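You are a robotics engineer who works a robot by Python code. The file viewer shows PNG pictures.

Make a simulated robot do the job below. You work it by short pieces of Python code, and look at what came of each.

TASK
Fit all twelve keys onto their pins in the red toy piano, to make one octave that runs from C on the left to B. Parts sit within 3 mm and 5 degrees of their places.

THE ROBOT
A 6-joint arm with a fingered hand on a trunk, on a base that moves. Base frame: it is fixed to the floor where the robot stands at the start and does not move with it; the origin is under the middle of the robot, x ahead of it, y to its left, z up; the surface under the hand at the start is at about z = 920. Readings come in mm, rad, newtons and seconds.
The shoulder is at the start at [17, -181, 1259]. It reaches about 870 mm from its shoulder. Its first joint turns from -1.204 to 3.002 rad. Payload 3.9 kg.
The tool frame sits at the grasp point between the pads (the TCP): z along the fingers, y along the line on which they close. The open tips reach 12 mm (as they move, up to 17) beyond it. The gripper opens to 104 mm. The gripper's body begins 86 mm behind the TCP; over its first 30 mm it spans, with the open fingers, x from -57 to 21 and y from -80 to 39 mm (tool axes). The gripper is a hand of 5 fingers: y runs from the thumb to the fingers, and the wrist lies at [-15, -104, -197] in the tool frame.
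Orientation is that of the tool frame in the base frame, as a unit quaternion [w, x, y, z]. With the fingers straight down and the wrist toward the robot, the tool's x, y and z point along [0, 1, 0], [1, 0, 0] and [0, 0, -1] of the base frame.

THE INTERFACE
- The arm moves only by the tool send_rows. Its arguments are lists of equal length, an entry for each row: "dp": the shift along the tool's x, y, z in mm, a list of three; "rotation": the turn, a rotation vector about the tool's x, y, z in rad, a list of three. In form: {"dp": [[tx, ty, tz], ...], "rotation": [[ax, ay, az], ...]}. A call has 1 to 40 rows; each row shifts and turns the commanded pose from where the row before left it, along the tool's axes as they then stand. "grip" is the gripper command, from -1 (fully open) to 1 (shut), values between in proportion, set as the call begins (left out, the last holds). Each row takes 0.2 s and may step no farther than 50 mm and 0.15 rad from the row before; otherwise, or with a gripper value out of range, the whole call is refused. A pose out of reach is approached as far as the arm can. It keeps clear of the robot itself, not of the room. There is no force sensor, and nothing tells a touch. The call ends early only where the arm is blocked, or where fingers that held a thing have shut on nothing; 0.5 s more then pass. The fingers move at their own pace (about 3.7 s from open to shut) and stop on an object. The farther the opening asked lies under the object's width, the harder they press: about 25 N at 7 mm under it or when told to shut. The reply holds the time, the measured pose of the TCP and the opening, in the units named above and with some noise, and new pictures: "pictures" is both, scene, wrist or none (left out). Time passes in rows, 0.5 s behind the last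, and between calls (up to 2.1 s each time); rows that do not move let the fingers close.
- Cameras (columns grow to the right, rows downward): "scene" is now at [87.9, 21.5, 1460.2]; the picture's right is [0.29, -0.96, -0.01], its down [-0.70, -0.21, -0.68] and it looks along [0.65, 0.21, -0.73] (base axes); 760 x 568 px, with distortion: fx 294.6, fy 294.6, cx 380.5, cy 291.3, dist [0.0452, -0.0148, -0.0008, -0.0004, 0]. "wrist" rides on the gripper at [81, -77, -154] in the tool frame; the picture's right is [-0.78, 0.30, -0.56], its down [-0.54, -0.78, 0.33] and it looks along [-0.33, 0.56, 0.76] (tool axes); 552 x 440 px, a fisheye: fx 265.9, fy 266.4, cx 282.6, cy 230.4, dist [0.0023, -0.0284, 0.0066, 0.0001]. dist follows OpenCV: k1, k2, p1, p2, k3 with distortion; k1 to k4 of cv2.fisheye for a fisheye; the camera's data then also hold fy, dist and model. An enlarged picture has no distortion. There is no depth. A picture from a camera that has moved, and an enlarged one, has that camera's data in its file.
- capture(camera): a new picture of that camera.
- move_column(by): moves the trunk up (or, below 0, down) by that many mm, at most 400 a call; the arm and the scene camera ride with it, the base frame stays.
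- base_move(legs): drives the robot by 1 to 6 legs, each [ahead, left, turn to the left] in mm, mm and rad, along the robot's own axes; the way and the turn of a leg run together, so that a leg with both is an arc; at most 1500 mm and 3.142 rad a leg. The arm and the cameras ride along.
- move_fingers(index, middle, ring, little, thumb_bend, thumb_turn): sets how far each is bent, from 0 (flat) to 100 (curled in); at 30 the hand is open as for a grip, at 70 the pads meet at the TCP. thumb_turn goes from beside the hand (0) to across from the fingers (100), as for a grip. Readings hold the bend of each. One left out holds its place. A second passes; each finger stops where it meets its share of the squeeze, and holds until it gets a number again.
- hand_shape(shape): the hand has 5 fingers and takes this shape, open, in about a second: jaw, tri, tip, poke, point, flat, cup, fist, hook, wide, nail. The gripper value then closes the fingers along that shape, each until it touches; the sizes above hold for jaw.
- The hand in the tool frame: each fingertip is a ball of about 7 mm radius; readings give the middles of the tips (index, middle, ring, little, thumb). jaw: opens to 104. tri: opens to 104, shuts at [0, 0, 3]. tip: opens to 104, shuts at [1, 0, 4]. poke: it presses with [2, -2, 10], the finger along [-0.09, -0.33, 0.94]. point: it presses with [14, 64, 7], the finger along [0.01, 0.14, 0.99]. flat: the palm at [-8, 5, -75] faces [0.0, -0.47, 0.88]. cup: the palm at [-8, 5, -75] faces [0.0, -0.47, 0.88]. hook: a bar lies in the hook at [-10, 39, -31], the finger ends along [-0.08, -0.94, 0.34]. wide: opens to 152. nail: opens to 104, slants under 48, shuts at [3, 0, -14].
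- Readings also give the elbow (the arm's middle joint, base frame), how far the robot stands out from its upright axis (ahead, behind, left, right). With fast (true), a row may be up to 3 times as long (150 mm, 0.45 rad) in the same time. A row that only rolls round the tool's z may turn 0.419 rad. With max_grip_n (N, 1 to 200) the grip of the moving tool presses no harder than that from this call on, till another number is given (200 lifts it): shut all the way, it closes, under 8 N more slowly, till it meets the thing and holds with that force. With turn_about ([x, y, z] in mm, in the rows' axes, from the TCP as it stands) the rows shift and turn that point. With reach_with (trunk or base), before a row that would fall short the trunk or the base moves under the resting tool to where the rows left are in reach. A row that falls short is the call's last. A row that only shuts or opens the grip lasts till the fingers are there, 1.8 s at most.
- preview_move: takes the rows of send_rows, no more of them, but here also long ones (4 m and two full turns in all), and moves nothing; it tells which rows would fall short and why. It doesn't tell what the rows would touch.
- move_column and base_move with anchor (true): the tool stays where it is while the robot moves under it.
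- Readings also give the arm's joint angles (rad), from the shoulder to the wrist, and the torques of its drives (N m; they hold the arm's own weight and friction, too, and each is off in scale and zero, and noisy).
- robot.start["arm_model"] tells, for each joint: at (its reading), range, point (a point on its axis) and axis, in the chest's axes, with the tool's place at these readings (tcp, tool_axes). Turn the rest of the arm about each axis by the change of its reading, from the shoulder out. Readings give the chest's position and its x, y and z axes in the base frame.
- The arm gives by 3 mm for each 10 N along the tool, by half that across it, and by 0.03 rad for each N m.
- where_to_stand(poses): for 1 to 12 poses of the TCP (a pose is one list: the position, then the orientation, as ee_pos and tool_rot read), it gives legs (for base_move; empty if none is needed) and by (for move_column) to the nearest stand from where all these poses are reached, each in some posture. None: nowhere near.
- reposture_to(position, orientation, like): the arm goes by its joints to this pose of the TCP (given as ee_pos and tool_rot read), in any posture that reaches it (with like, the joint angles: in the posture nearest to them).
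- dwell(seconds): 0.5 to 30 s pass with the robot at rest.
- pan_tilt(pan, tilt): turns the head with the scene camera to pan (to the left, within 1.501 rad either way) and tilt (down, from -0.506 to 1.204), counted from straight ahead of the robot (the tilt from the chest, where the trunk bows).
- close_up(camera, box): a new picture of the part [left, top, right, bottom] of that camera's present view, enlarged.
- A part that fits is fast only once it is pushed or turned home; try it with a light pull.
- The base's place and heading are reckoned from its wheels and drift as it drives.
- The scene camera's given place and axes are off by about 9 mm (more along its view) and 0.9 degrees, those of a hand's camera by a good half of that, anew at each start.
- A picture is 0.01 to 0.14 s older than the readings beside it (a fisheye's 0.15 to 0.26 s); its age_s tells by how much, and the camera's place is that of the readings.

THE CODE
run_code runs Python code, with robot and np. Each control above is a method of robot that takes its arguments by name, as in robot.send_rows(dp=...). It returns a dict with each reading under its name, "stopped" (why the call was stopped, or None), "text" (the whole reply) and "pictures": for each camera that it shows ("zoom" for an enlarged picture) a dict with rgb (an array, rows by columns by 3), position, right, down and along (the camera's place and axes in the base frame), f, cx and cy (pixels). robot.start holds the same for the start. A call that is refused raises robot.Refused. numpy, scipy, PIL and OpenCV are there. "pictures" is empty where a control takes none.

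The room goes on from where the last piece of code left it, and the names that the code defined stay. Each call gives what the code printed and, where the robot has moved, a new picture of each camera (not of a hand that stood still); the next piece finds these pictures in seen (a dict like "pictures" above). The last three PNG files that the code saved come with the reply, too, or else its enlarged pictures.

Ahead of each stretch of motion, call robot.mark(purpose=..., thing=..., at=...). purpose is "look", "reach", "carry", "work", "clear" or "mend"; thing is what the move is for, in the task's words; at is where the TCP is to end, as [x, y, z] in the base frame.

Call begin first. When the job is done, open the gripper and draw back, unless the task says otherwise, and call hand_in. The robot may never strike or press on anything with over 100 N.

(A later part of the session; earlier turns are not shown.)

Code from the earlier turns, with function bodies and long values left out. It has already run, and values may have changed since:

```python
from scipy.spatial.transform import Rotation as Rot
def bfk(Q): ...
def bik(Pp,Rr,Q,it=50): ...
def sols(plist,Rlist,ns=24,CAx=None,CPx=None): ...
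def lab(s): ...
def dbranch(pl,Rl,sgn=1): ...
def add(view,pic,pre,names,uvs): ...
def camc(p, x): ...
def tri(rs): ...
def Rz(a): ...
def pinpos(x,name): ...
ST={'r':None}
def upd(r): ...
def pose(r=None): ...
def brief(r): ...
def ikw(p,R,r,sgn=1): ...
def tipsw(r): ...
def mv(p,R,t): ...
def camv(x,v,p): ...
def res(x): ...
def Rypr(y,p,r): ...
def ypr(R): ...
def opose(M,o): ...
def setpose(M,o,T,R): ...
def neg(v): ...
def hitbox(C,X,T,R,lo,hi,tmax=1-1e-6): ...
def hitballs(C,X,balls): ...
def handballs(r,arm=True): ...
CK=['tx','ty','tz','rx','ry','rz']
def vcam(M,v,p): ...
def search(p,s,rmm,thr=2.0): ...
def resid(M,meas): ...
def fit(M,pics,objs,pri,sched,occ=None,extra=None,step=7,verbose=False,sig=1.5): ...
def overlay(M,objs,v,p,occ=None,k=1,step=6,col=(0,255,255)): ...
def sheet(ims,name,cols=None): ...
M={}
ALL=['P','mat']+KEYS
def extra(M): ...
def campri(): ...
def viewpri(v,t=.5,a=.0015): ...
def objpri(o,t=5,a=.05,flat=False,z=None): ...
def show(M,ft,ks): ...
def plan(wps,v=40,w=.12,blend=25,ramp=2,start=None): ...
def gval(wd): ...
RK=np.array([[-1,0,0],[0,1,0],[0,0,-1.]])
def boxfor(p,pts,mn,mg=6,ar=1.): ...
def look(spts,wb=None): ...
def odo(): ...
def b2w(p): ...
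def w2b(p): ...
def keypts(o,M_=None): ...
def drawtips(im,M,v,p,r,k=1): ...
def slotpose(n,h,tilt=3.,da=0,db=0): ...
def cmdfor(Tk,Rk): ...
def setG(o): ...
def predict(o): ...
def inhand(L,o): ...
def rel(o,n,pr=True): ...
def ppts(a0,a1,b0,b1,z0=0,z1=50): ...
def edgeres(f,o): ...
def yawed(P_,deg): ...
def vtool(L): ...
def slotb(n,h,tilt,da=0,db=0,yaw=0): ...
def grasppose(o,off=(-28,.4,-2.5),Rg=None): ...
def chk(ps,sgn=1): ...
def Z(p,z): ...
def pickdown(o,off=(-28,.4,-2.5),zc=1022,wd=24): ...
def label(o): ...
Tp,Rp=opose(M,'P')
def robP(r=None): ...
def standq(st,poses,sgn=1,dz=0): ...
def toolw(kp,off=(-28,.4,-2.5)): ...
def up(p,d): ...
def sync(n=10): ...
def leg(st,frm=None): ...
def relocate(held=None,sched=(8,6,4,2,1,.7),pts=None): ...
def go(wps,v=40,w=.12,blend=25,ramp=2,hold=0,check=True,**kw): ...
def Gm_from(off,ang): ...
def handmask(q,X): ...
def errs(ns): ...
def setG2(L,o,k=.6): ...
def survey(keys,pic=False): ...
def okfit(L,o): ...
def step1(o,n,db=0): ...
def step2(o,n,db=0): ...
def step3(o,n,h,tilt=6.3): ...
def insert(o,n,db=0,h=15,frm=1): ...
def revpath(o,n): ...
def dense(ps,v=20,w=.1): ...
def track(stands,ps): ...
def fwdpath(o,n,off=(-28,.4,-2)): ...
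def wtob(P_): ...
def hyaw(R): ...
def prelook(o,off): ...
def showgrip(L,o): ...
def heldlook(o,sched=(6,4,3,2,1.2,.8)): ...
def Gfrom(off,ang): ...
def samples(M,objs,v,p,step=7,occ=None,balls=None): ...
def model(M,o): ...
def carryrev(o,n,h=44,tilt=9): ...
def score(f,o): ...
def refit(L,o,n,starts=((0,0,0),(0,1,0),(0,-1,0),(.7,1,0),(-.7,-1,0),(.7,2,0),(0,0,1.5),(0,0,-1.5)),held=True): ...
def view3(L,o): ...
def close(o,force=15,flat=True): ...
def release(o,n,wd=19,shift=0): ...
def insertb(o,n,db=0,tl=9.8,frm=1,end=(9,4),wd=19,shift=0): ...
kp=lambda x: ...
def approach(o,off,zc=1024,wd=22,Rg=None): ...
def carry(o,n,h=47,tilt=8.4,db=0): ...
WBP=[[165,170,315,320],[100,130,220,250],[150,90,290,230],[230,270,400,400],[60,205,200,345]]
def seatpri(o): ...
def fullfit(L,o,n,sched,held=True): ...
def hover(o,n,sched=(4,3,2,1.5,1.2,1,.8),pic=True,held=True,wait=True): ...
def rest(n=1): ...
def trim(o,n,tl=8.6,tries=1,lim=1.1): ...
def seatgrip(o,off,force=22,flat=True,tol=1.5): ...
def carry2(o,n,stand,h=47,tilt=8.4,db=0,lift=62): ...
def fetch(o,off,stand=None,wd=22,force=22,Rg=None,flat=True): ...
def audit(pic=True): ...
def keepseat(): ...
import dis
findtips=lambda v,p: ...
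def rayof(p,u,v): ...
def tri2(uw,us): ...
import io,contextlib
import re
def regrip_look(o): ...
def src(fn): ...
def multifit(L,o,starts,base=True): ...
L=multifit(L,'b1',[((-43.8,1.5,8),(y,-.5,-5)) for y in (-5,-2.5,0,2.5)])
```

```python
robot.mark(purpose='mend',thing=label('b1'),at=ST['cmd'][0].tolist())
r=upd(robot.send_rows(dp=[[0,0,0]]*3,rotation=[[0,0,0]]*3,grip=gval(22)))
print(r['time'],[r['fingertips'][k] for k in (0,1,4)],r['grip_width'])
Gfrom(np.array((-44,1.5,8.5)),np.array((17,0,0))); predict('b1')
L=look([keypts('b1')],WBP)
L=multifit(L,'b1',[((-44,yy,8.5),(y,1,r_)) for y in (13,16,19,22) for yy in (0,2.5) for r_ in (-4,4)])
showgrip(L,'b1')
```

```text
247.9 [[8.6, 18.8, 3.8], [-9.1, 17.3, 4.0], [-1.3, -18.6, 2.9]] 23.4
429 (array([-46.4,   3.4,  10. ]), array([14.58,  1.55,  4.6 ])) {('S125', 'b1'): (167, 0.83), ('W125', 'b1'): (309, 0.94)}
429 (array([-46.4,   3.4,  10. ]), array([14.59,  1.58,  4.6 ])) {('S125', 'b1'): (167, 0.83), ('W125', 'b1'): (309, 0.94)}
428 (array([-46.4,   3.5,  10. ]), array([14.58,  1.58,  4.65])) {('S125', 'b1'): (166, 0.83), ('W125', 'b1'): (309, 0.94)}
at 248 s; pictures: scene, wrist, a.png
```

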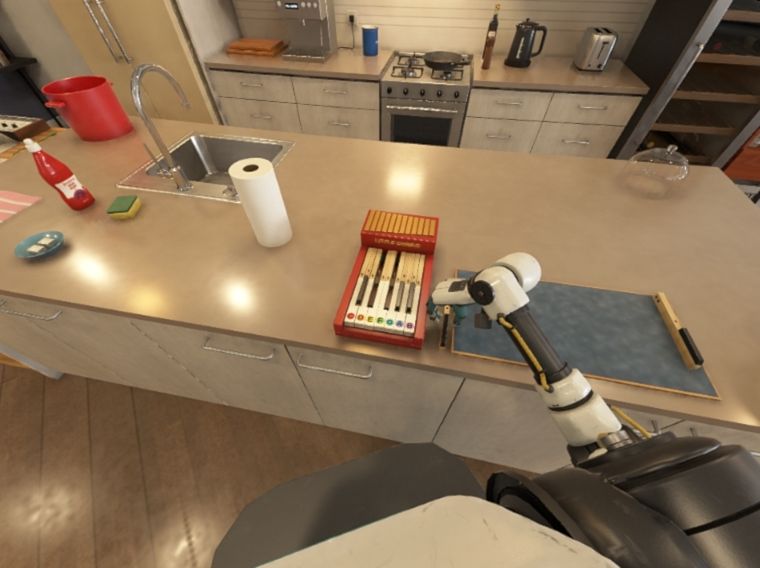

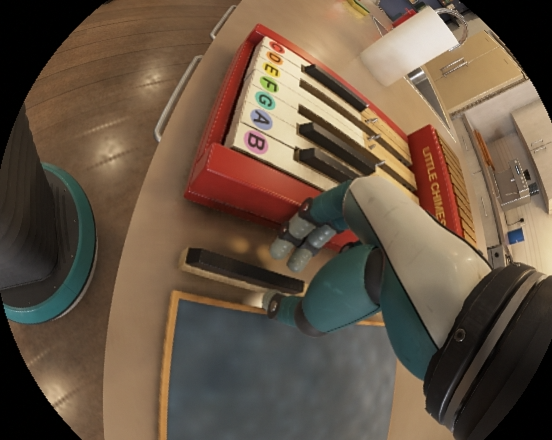

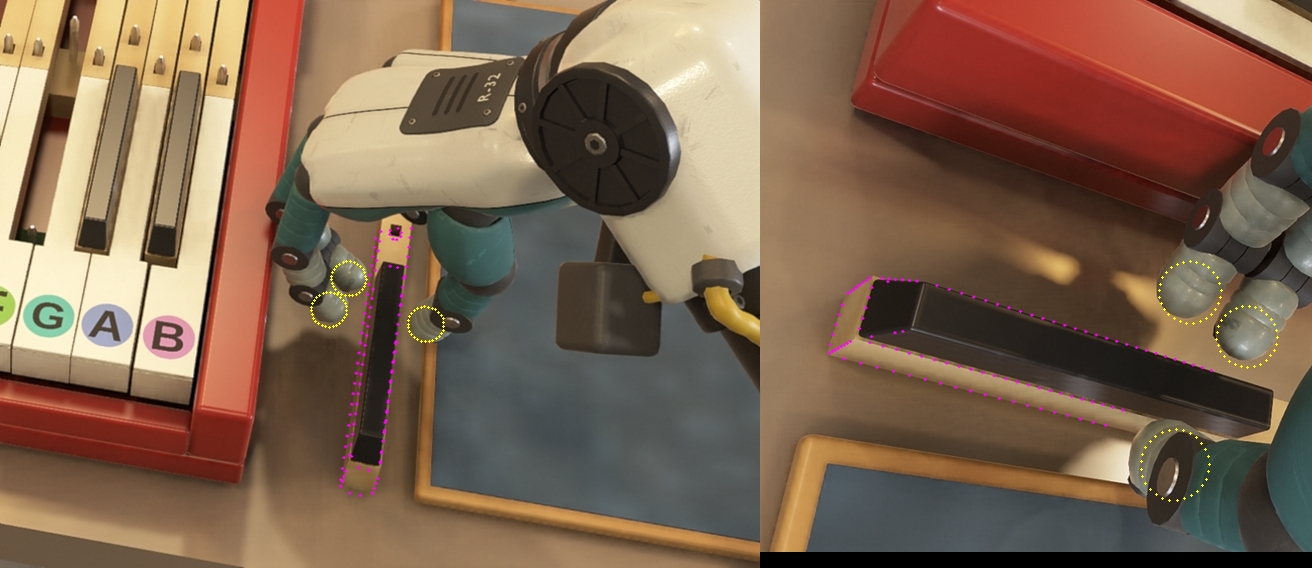

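```python
T_,R_=opose(M,'b1'); print(Rp.T@(T_-Tp),np.degrees(ypr(R_)))
pr=objpri('b1',2,.05); pr['b1.pit']=(0,.002); pr['b1.rol']=(0,.003)
print(fit(M,L['pics'],['b1'],pr,(1.5,1,.8),occ=ALL)['st'], inhand(L,'b1'))
OF1=np.array((-44.5,1.0,7.8))
Tk,Rk=opose(M,'b1'); pv,Rv=vtool(L); Ro=odo()[0]
Rh=Rk@Rot.from_euler('x',2,degrees=True).as_matrix()@RK
pc,Rc=ST['cmd']
tgt=(pc+Ro.T@(Tk+Rk@OF1-pv), Rc@(Rv.T@Rh))
print(tgt[0]-pc, np.degrees(Rot.from_matrix(Rv.T@Rh).as_rotvec()))
robot.mark(purpose='mend',thing=label('b1'),at=tgt[0].tolist())
go([tgt],v=2,w=.06,ramp=1,hold=2)
L=prelook('b1',OF1)
```

```text
[ -44.014 -157.146  -12.368] [-11.752  -0.35    0.469]
{('S125', 'b1'): (167, 0.83), ('W125', 'b1'): (306, 0.93)} (array([-46.5,   3.4,  10.3]), array([14.61,  1.89,  4.29]))
[ 1.467 -2.713 -2.508] [ -6.011   2.676 -14.493]
rows 8 t 249.7 pos [554.2 267.5 952.2] err [ 0.8 -2.4  1.2] [ 0.24 -0.08 -0.41] w 23.5 trunk 9.0 q [ 0.06  0.7   1.93  1.22 -1.4  -0.75]
hand at [-42.4   2.4   9.3] [ 0.32 -0.28 -1.95] {('S126', 'b1'): (172, 0.7), ('W126', 'b1'): (356, 0.56)}
vis-cmd [ 2.8 -1.7  1.4]
at 250 s; pictures: scene, wrist, 1229_zoom.png, 1230_zoom.png, 1231_zoom.png
```

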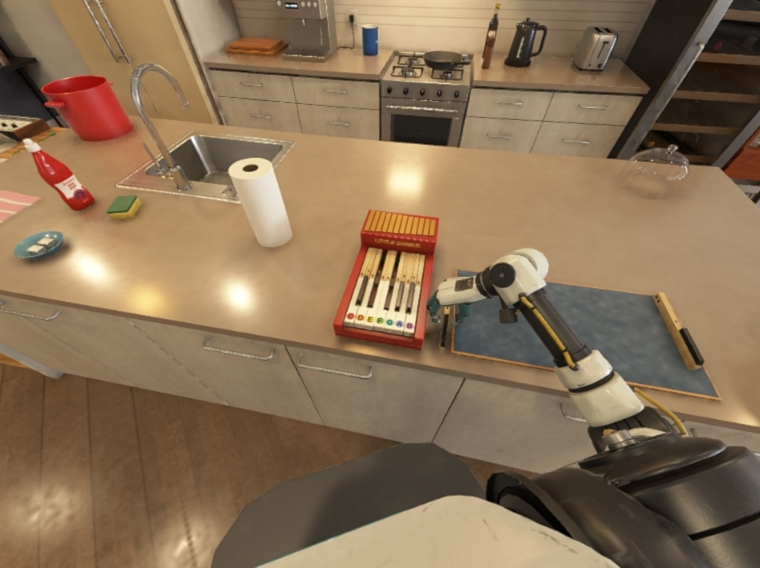

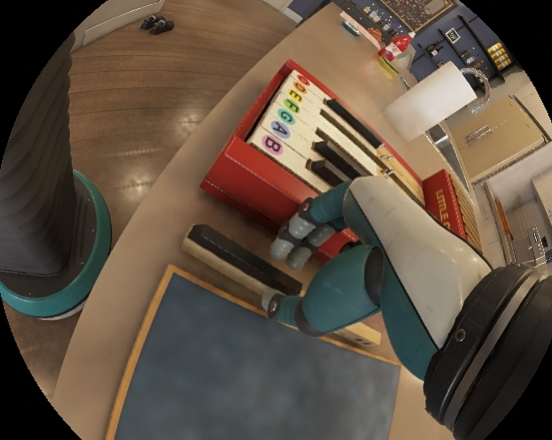

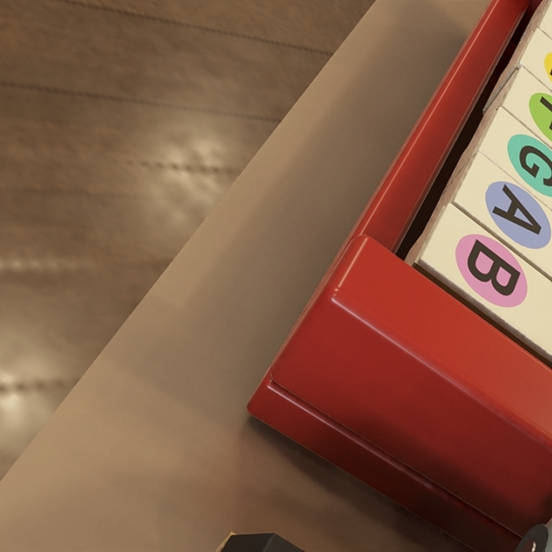

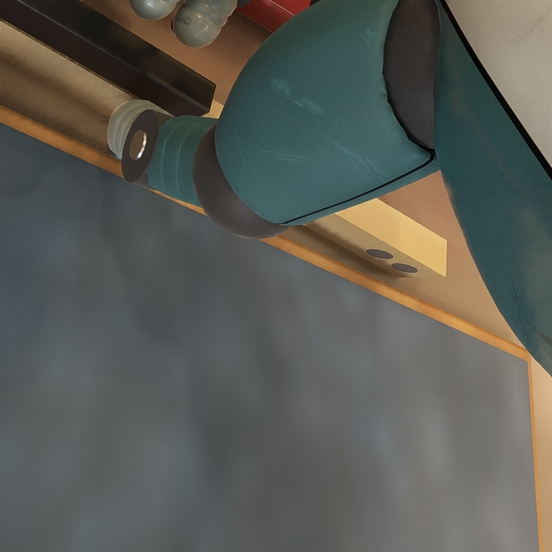

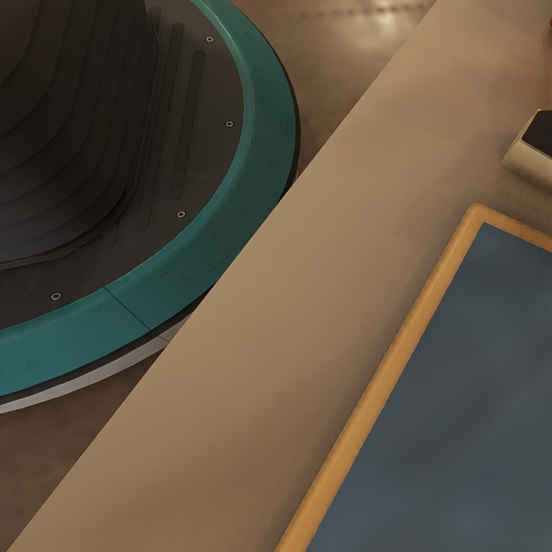

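```python
for k in CK: M[L['wv']+'.'+k]=0.; M[L['sv']+'.'+k]=0.
L=multifit(L,'b1',[((a_,yy,zz),(0,0,-2)) for a_ in (-45,-43) for yy,zz in ((1,8),(2.4,9))])
pr={**viewpri(L['sv'],.7,.0015),**viewpri(L['wv'],2,.005),**objpri('b1',2,.05)}; pr['b1.pit']=(0,.001); pr['b1.rol']=(0,.002); pr['b1.z']=(Tp[2]-11.06,.3)
f_=fit(M,L['pics'],['b1','P'],pr,(1.5,1,.8),occ=ALL); print(f_['st'],inhand(L,'b1'))
showgrip(L,'b1')
```

```text
445 (array([-43.1,   1.7,  10.9]), array([ 0.09, -0.75, -2.1 ])) {('S126', 'b1'): (152, 0.77), ('W126', 'b1'): (356, 0.92)}
444 (array([-43.1,   1.6,  10.9]), array([ 0.08, -0.76, -2.12])) {('S126', 'b1'): (157, 0.74), ('W126', 'b1'): (356, 0.92)}
444 (array([-43.1,   1.6,  10.9]), array([ 0.08, -0.76, -2.12])) {('S126', 'b1'): (157, 0.74), ('W126', 'b1'): (356, 0.92)}
{('S126', 'b1'): (157, 0.78), ('S126', 'P'): (118, 0.86), ('W126', 'b1'): (355, 0.87), ('W126', 'P'): (192, 0.66)} (array([-43.1,   2.3,   9.6]), array([ 0.36, -0.17, -2.27]))
at 250 s; pictures: a.png
```

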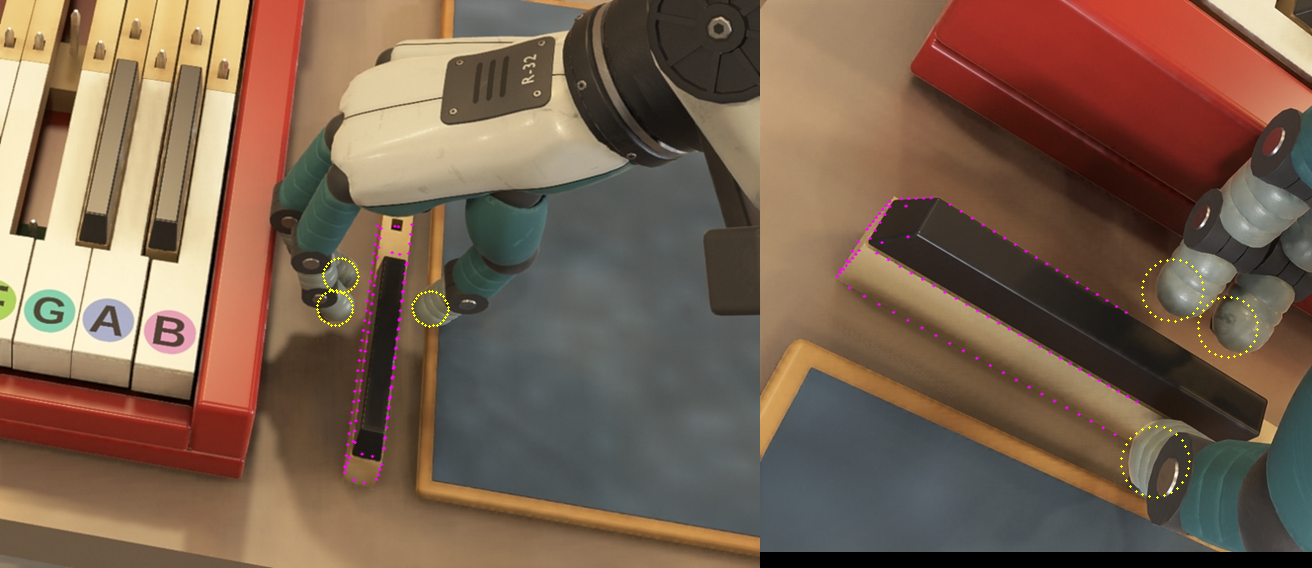

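```python
Tk,Rk=opose(M,'b1'); pc,Rc=ST['cmd']
go([(pc+odo()[0].T@Rk@np.array([-1.0,-.9,-2.3]),Rc)],v=3,ramp=0,hold=1)
L=look([keypts('b1')],WBP); L=multifit(L,'b1',[((-44,1.1,8),(0,-.5,-2))])
if L['ih'][0][2]<9.5 and L['ih'][0][2]>6.3:
    r=upd(robot.send_rows(dp=[[0,0,0]],rotation=[[0,0,0]],grip=gval(4.5),max_grip_n=16))
    print(r['time'],[r['fingertips'][k] for k in (0,1,4)],r['grip_width'])
    r=rest(); print(r['time'],[r['fingertips'][k] for k in (0,1,4)],r['grip_width'])
    L=look([keypts('b1')],WBP); L=multifit(L,'b1',[((-44,1.1,8),(y,-.5,-2.5)) for y in (-2,0,2)])
showgrip(L,'b1')
```

```text
rows 2 t 250.2 pos [553.1 268.2 950.5] err [ 0.8 -1.   1.8] [ 0.24 -0.08 -0.41] w 23.4 trunk 9.0 q [ 0.05  0.7   1.94  1.22 -1.4  -0.75]
403 (array([-43.6,   1.1,  12.1]), array([ 0.02, -1.13, -2.41])) {('S127', 'b1'): (162, 0.78), ('W127', 'b1'): (350, 0.79)}
at 250 s; pictures: scene, wrist, a.png
```

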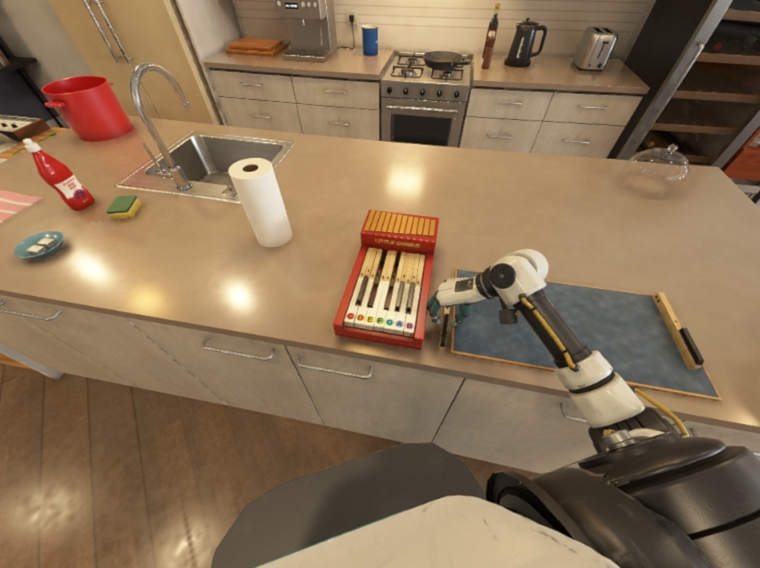

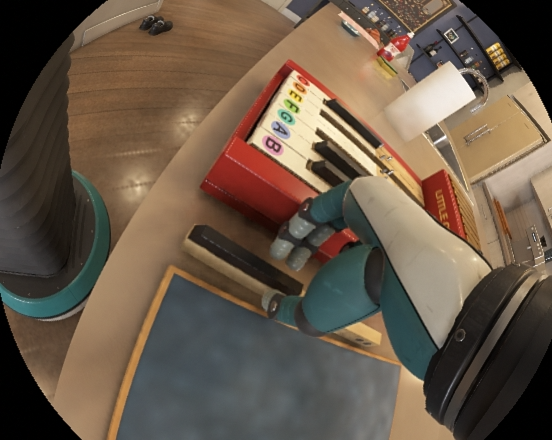

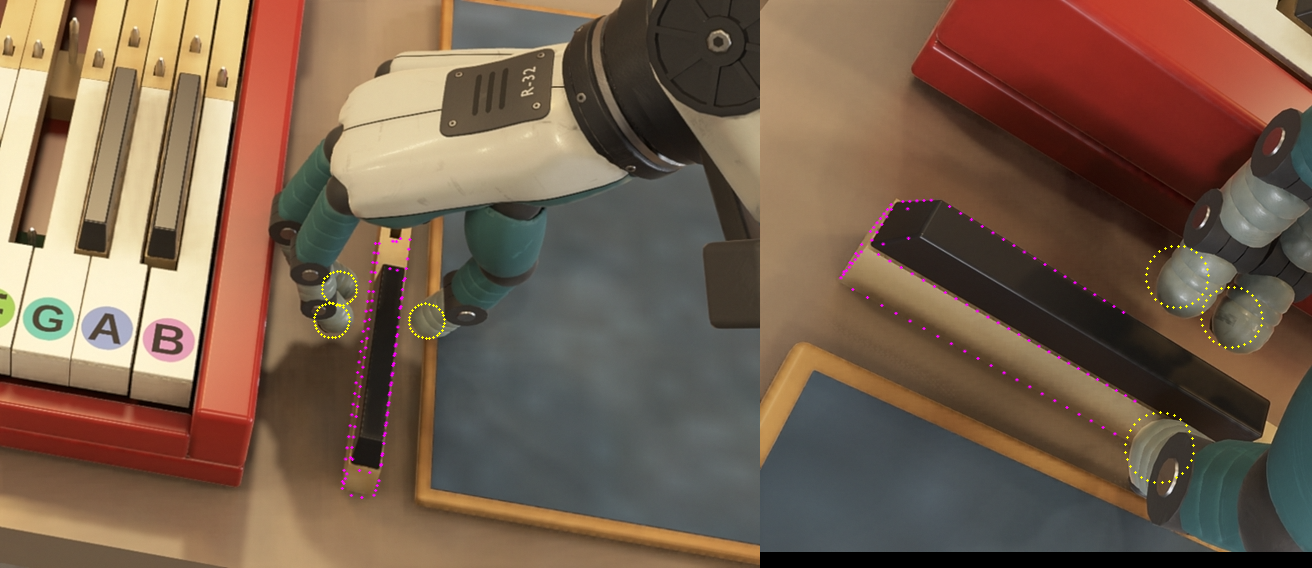

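```python
r=upd(robot.send_rows(dp=[[0,0,0]],rotation=[[0,0,0]],grip=gval(4.5),max_grip_n=16))
print(r['time'],r['ee_pos'],[r['fingertips'][k] for k in (0,1,4)],r['grip_width'])
r=rest(); print(r['time'],r['ee_pos'],[r['fingertips'][k] for k in (0,1,4)],r['grip_width'])
L=look([keypts('b1')],WBP)
pr={**viewpri(L['sv'],.7,.0015),**viewpri(L['wv'],2,.005),**objpri('b1',2,.05)}; pr['b1.pit']=(0,.002); pr['b1.rol']=(0,.01); pr['b1.z']=(Tp[2]-11.3,.5)
for k in CK: M[L['wv']+'.'+k]=0.; M[L['sv']+'.'+k]=0.
f_=fit(M,L['pics'],['b1'],pr,(3,2,1.5,1,.8),occ=ALL); L['ih']=inhand(L,'b1'); print(f_['st'],L['ih'])
showgrip(L,'b1')
```

```text
251.5 [553.1, 269.1, 948.5] [[8.5, 10.6, 4.4], [-8.2, 10.3, 4.5], [0.4, -10.9, 2.3]] 7.4
252.3 [553.0, 269.1, 948.6] [[8.7, 9.6, 4.0], [-8.2, 10.3, 4.5], [0.8, -11.3, 2.5]] 7.3
{('S128', 'b1'): (117, 0.65), ('W128', 'b1'): (367, 0.93)} (array([-45.4,   1.1,   6.4]), array([ 0.01,  0.01, -3.48]))
at 252 s; pictures: scene, wrist, a.png
```

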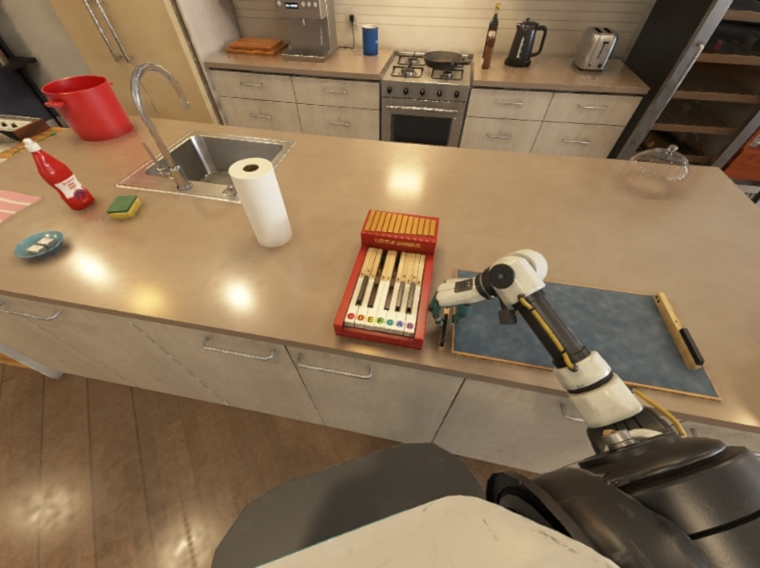

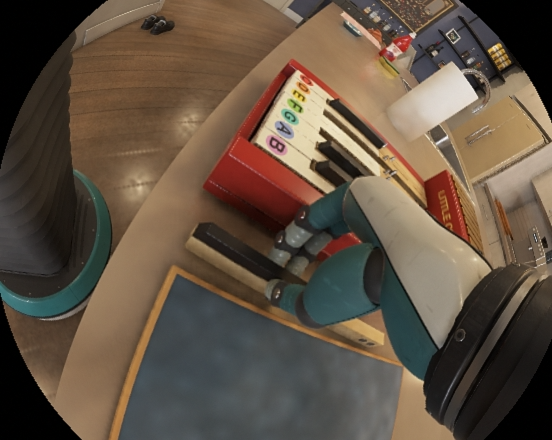

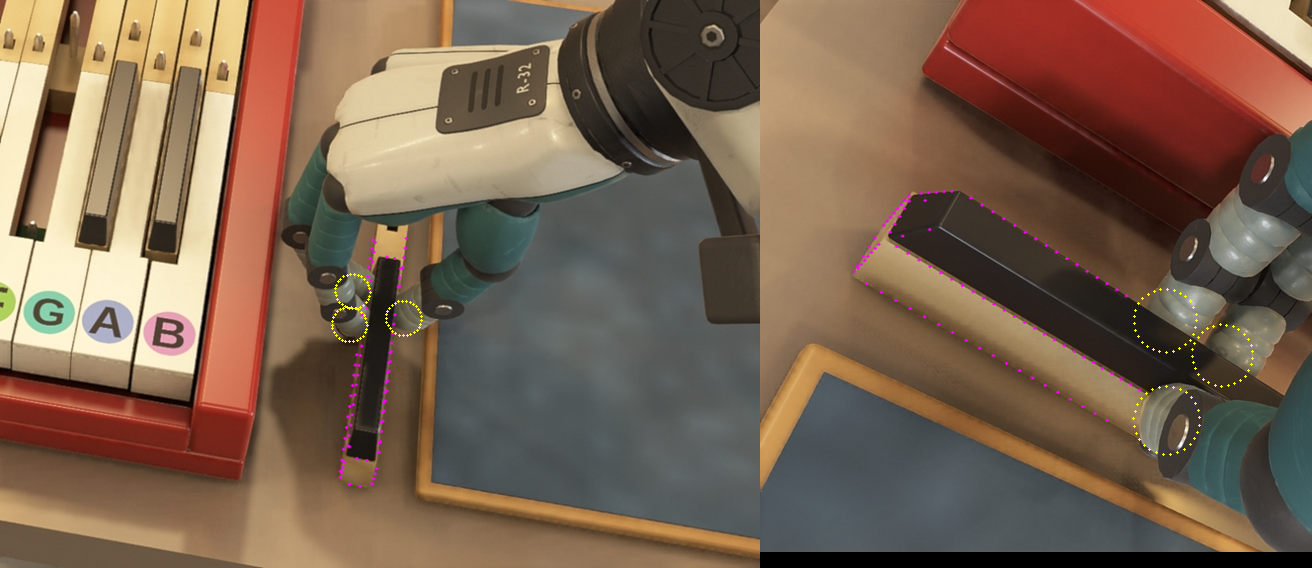

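```python
ih=L['ih']; Gfrom(ih[0]+[0,.2,.3],ih[1]+[0,2,0])
robot.mark(purpose='carry',thing=label('b1'),at=cmdfor(*slotb('D#',13,5.5))[0].tolist())
p0,R0=ST['cmd']
go([(p0+[0,0,20],R0)],v=8,ramp=1,hold=3)
r=ST['r']; print([r['fingertips'][k] for k in (0,1,4)],r['grip_width'])
predict('b1'); L=look([keypts('b1')],WBP)
L=multifit(L,'b1',[((-45.4,1.2,6.6),(0,p_,-3.5)) for p_ in (1,3,5,7)],base=False)
showgrip(L,'b1')
```

```text
rows 7 t 253.8 pos [551.5 268.2 969.4] err [-0.8 -1.   0.7] [ 0.03  0.05 -0.17] w 7.5 trunk 9.0 q [ 0.06  0.74  1.98  1.25 -1.41 -0.7 ]
[[8.5, 10.6, 2.2], [-8.2, 10.3, 4.5], [0.2, -11.6, 1.4]] 7.5
457 (array([-45.6,   0.3,   7.4]), array([-0.25,  4.02, -4.44])) {('S129', 'b1'): (150, 0.65), ('W129', 'b1'): (378, 0.95)}
455 (array([-45.6,   0.3,   7.4]), array([-0.26,  4.01, -4.44])) {('S129', 'b1'): (150, 0.64), ('W129', 'b1'): (378, 0.95)}
455 (array([-45.6,   0.3,   7.4]), array([-0.25,  4.02, -4.44])) {('S129', 'b1'): (150, 0.64), ('W129', 'b1'): (378, 0.95)}
at 254 s; pictures: scene, wrist, a.png
```

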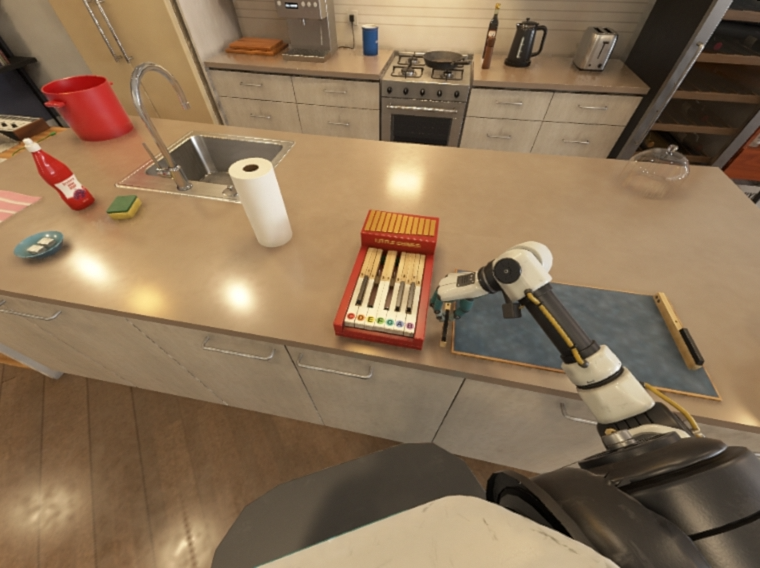

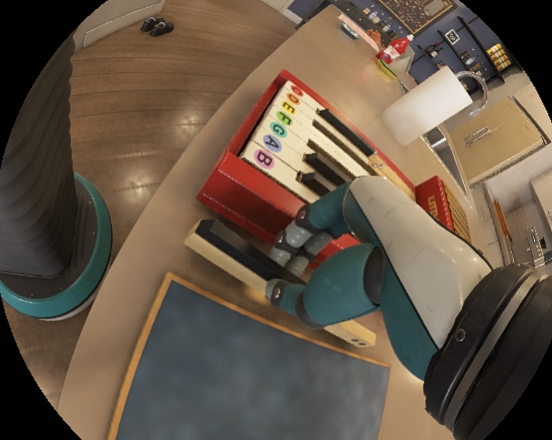

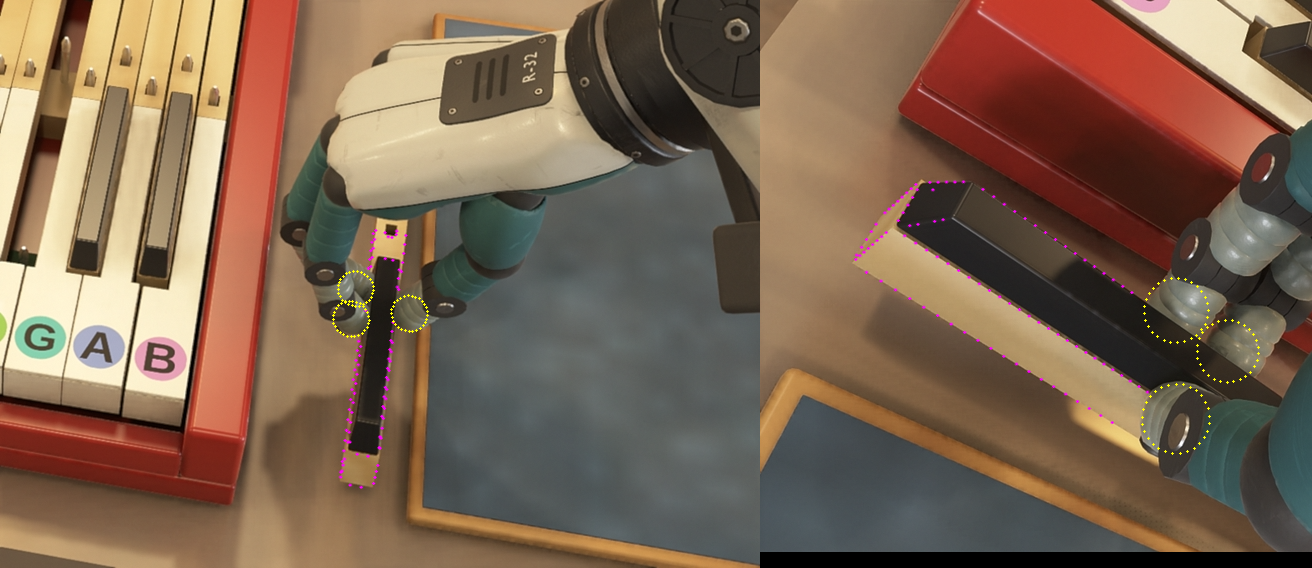

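```python
EM=np.array([2.0,-1.8,.8])
Gfrom(np.array((-45.6,1.0,7.2)),np.array((-.2,5,-4.4)))
p0,R0=ST['cmd']
go([(p0+[0,0,66],R0),cmdfor(*slotb('D#',57,8,da=-5,db=-6)),cmdfor(*slotb('D#',44,9.8,da=-.5))],v=[20,22,7],w=.06,blend=20,ramp=3,hold=4)
r=ST['r']; print([r['fingertips'][k] for k in (0,1,4)],r['grip_width'])
L=hover('b1','D#')
```

```text
Traceback (most recent call last):
  File "code137", line 4, in <module>
    go([(p0+[0,0,66],R0),cmdfor(*slotb('D#',57,8,da=-5,db=-6)),cmdfor(*slotb('D#',44,9.8,da=-.5))],v=[20,22,7],w=.06,blend=20,ramp=3,hold=4)
    ~~^^^^^^^^^^^^^^^^^^^^^^^^^^^^^^^^^^^^^^^^^^^^^^^^^^^^^^^^^^^^^^^^^^^^^^^^^^^^^^^^^^^^^^^^^^^^^^^^^^^^^^^^^^^^^^^^^^^^^^^^^^^^^^^^^^^^^^
ValueError: operands could not be broadcast together with shapes (19,) (3,)
at 254 s; pictures: none, as the robot has not moved
```

```python
p0,R0=ST['cmd']; print(p0)
go([(p0+[0,0,66],R0),cmdfor(*slotb('D#',57,8,da=-5,db=-6)),cmdfor(*slotb('D#',44,9.8,da=-.5))],v=20,w=.06,blend=[20,8],ramp=3,hold=4)
r=ST['r']; print([r['fingertips'][k] for k in (0,1,4)],r['grip_width'])
L=hover('b1','D#')
```

```text
[552.261 269.178 968.651]
rows 21 t 259.0 pos [ 632.7  446.5 1018.1] err [ 1.  -0.6 -0.1] [-0.16 -0.08 -0.15] w 7.4 trunk 9.0 q [ 0.46  0.01  1.79  0.53 -1.66 -0.98]
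[[8.8, 8.4, 4.1], [-9.3, 10.1, 2.8], [-0.6, -11.6, 3.2]] 7.4
{('S130', 'P'): (198, 0.98), ('S130', 'b1'): (179, 0.75), ('W130', 'P'): (236, 0.87), ('W130', 'b1'): (374, 0.98)} tips 0  seated 0.98 0.9 dW [ 2.   0.7 -0.9] dS [-0.2  0.  -0. ]
vis-cmd [ 3.5 -1.5  2. ] [-0.16  0.05  0.26]
in hand [-45.7   1.4   6.1] [-0.67  4.78 -3.84]
b1 -> D# top [-2.3 -0.2 45.7] bottom [ 1.1 -0.  46. ] front [ 2.6  0.3 28.5] ypr [-0.21 -9.94  0.52]
at 259 s; pictures: scene, wrist, a.png
```

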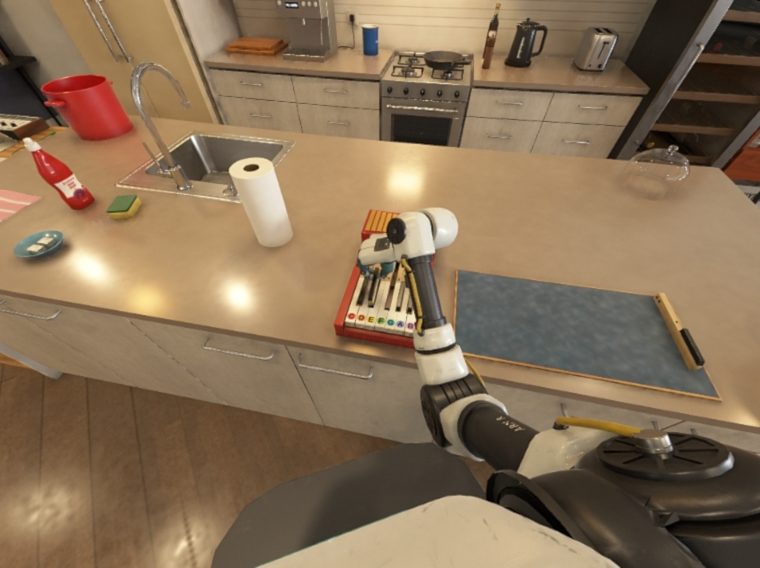

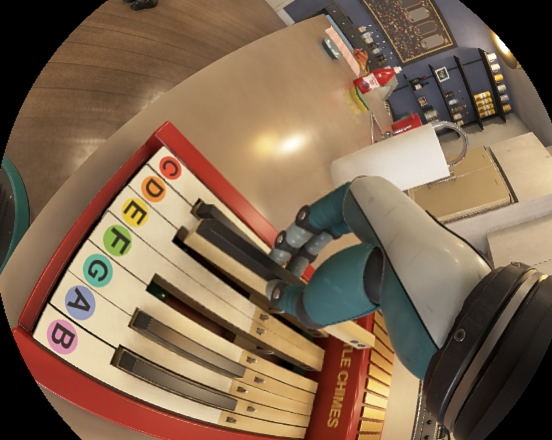

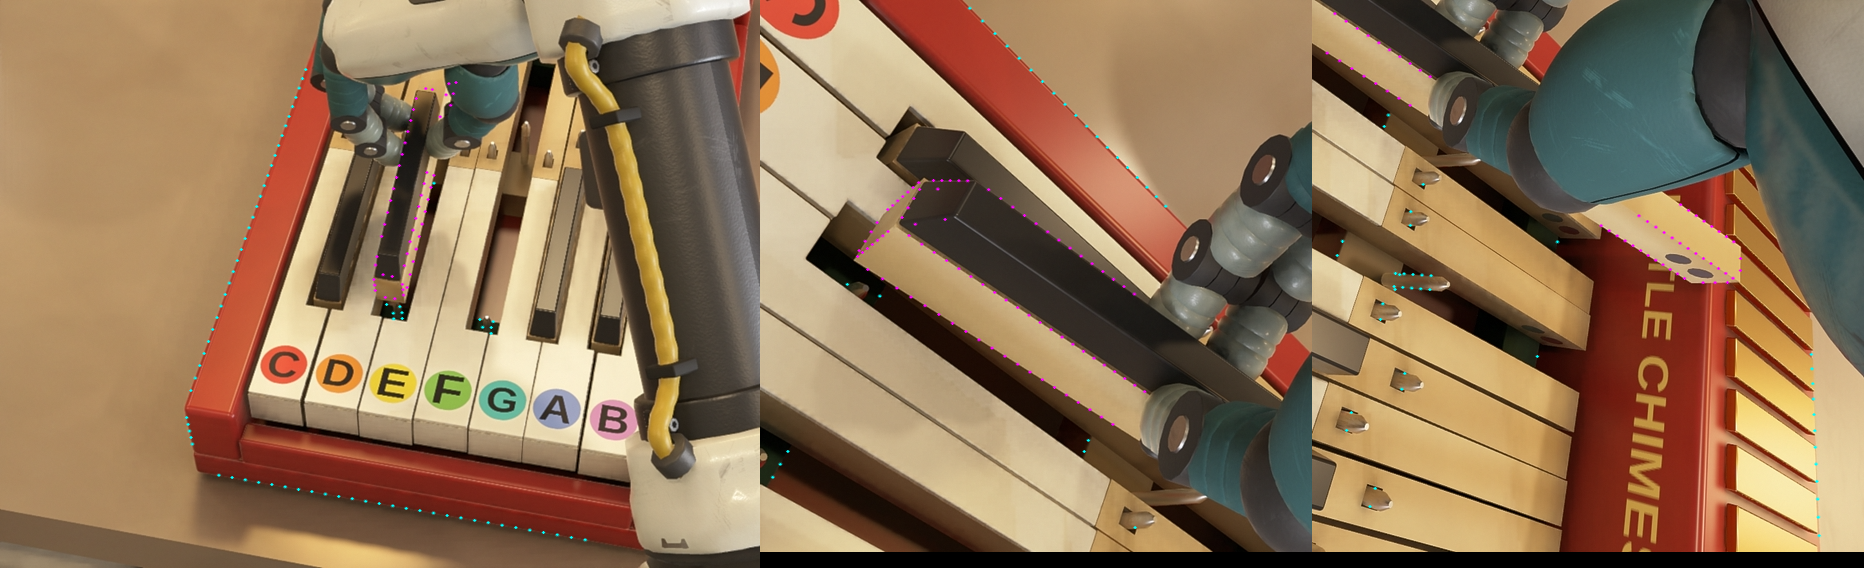

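```python
go([cmdfor(*slotb('D#',32,10,da=-.4))],v=4,w=.012,ramp=1,hold=3)
L=hover('b1','D#'); t,b,f,an=L['rel']
if okfit(L,'b1') and max(abs(b[1]),abs(f[1]))<1.1 and abs(b[0])<1.8:
    go([cmdfor(*slotb('D#',30.5,10,da=-.4)),cmdfor(*slotb('D#',24,9.8,da=.2))],v=4,w=.012,blend=.5,ramp=0,hold=3)
    L=hover('b1','D#')
```

```text
rows 8 t 261.2 pos [ 631.   445.9 1006.2] err [-0.1 -1.5  1.4] [-0.06  0.11 -0.19] w 5.7 trunk 9.0 q [ 0.44  0.01  1.78  0.52 -1.64 -1.  ]
{('S131', 'P'): (178, 0.97), ('S131', 'b1'): (188, 0.93), ('W131', 'P'): (217, 0.87), ('W131', 'b1'): (346, 0.98)} tips 0  seated 0.99 0.91 dW [ 1.5  0.4 -0.6] dS [-0.1  0.  -0.1]
vis-cmd [ 2.  -2.   3.1] [0.08 0.17 0.06]
in hand [-45.7   0.5   8.4] [-0.28  5.66 -4.86]
b1 -> D# top [-4.1  0.8 30.5] bottom [-0.9  0.4 30.8] front [ 0.3 -0.1 14.8] ypr [ 0.33 -9.1  -1.05]
rows 7 t 263.1 pos [632.9 445.9 999.3] err [ 1.  -0.7  0.5] [-0.33  0.1   0.07] w 6.3 trunk 9.0 q [ 0.42  0.01  1.78  0.52 -1.6  -1.01]
{('S132', 'P'): (198, 0.98), ('S132', 'b1'): (157, 0.83), ('W132', 'P'): (191, 0.88), ('W132', 'b1'): (292, 0.92)} tips 0  seated 0.98 0.91 dW [ 1.4  1.  -0.1] dS [-0.2  0.  -0.1]
vis-cmd [ 1.9 -1.6  1.6] [-0.24  0.06  0.28]
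in hand [-46.2   1.5   8.1] [-0.61  7.75 -3.48]
b1 -> D# top [-2.8 -0.5 22.3] bottom [-0.1 -0.1 22.5] front [ 0.9 -0.3  8.8] ypr [ 0.07 -7.8   1.09]
at 263 s; pictures: scene, wrist, a.png
```

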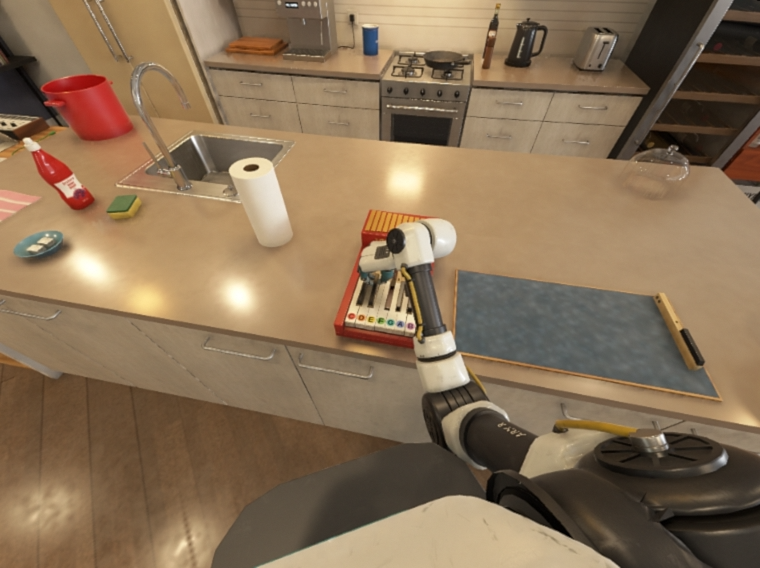

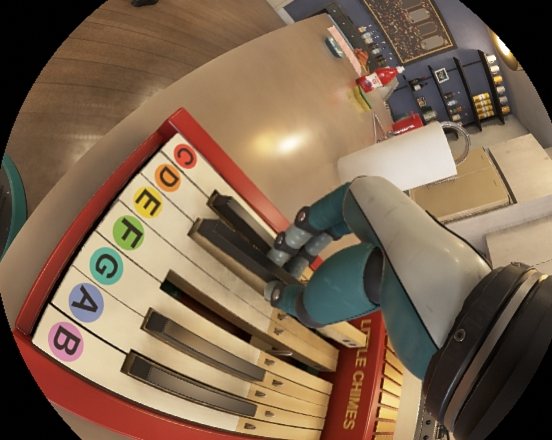

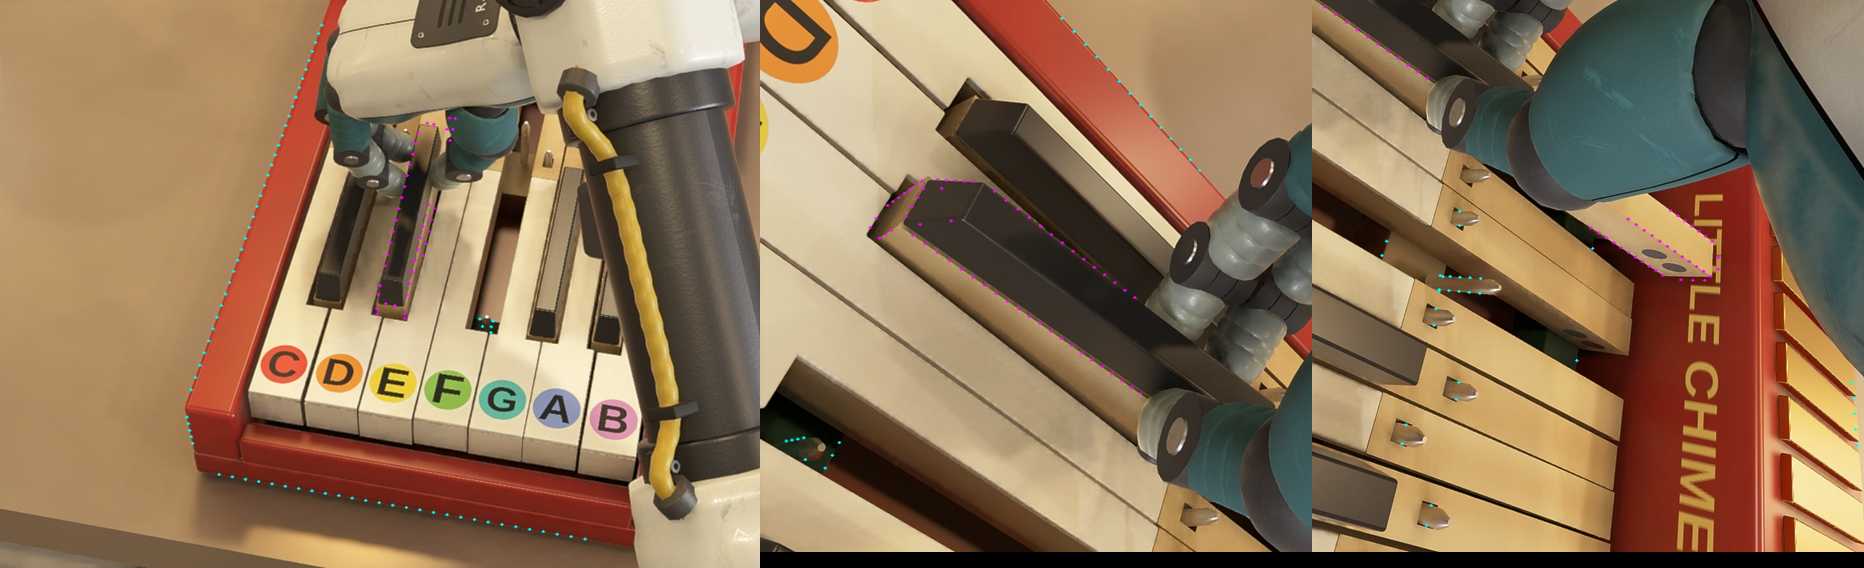

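```python
go([cmdfor(*slotb('D#',18.5,7.8,da=.3)),cmdfor(*slotb('D#',14,6.0,da=.1))],v=3,w=.015,blend=.5,ramp=0,hold=3)
L=hover('b1','D#')
```

```text
rows 7 t 265.1 pos [632.3 446.6 992.4] err [-0.5 -0.6  0.1] [-0.08 -0.12  0.  ] w 6.4 trunk 9.0 q [ 0.44  0.01  1.74  0.52 -1.61 -1.01]
{('S133', 'P'): (195, 0.97), ('S133', 'b1'): (127, 0.78), ('W133', 'P'): (183, 0.87), ('W133', 'b1'): (218, 0.91)} tips 0  seated 0.98 0.91 dW [ 0.2  1.1 -0.9] dS [-0.1  0.   0. ]
vis-cmd [ 2.5 -1.5  1.6] [ 0.02 -0.04  0.35]
in hand [-42.7   0.9   8.6] [-1.28  7.69 -4.97]
b1 -> D# top [-4.9  0.2 13.7] bottom [-2.8 -0.2 13.8] front [-2.2  0.6  2.9] ypr [-0.5  -6.18 -1.29]
at 265 s; pictures: scene, wrist, a.png
```

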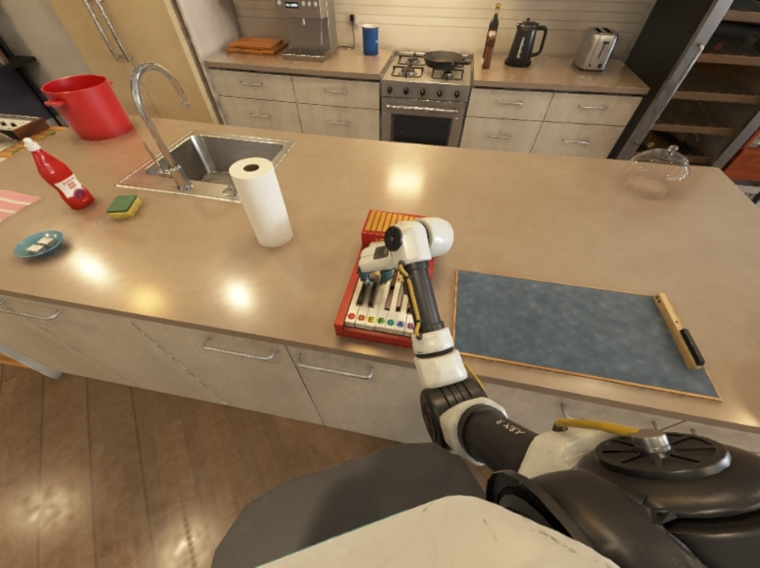

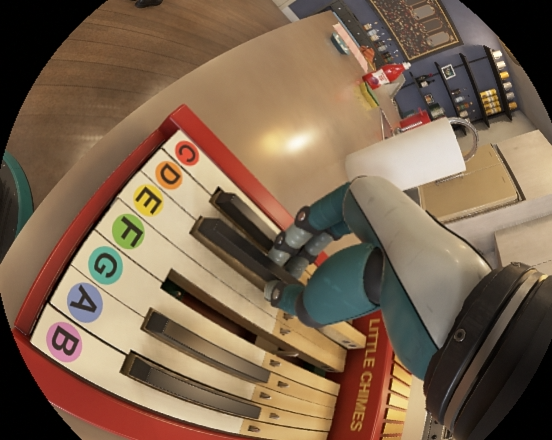

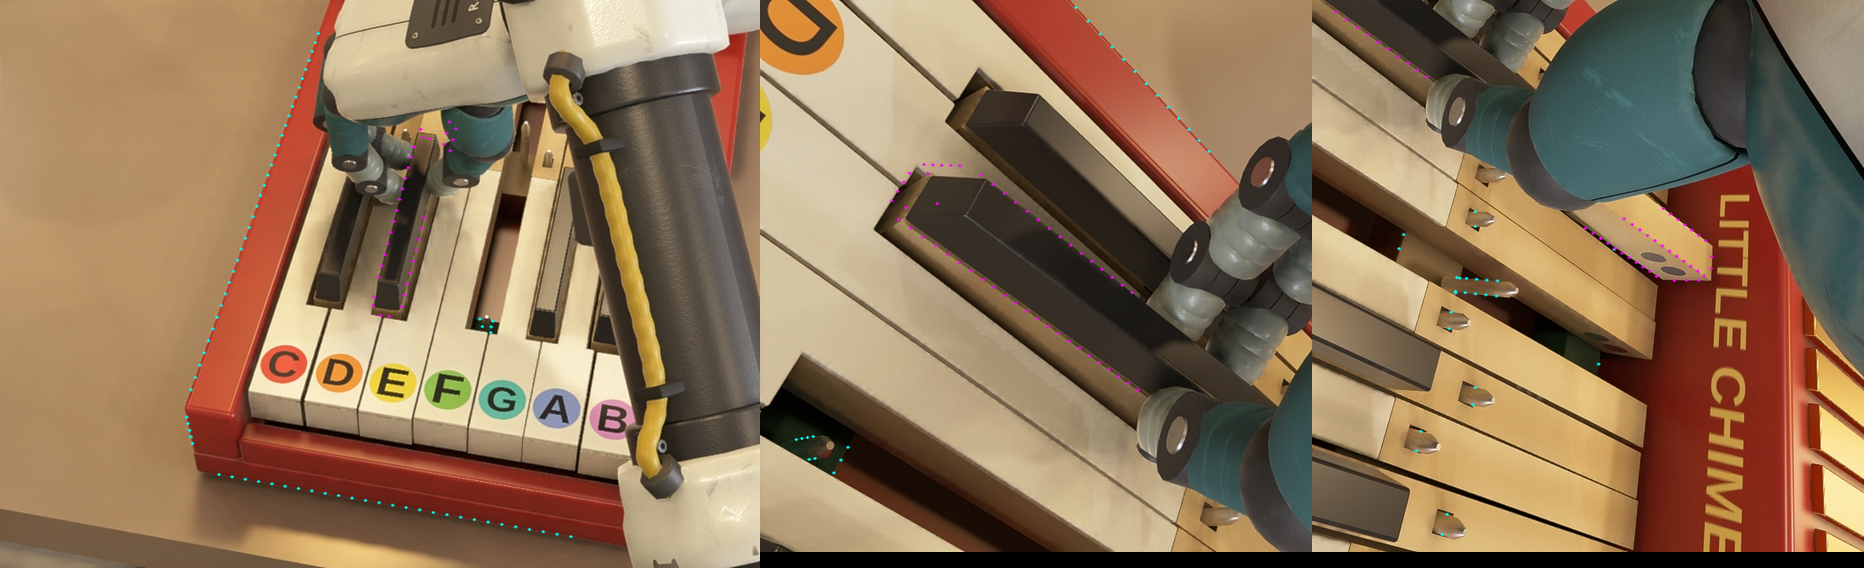

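```python
L=release('b1','D#',wd=14.5,shift=-.6)
```

```text
w 13.8 None [[8.8, 13.7, 4.3], [-9.8, 13.6, 4.0], [-0.6, -16.4, 3.0]]
{('S134', 'b1'): (82, 0.61), ('W134', 'b1'): (126, 0.98), ('S134', 'P'): (196, 0.97), ('W134', 'P'): (182, 0.92)} tips 0  seated 0.98 0.91 dW [ 0.5  1.  -0.8] dS [-0.2  0.  -0.1]
b1 -> D# top [ 0.2  0.7 -0.9] bottom [ 0.3  0.6 -0.9] front [ 0.3  1.5 -1.6] ypr [-0.46 -0.43 -0.03]
at 267 s; pictures: scene, wrist, a.png
```

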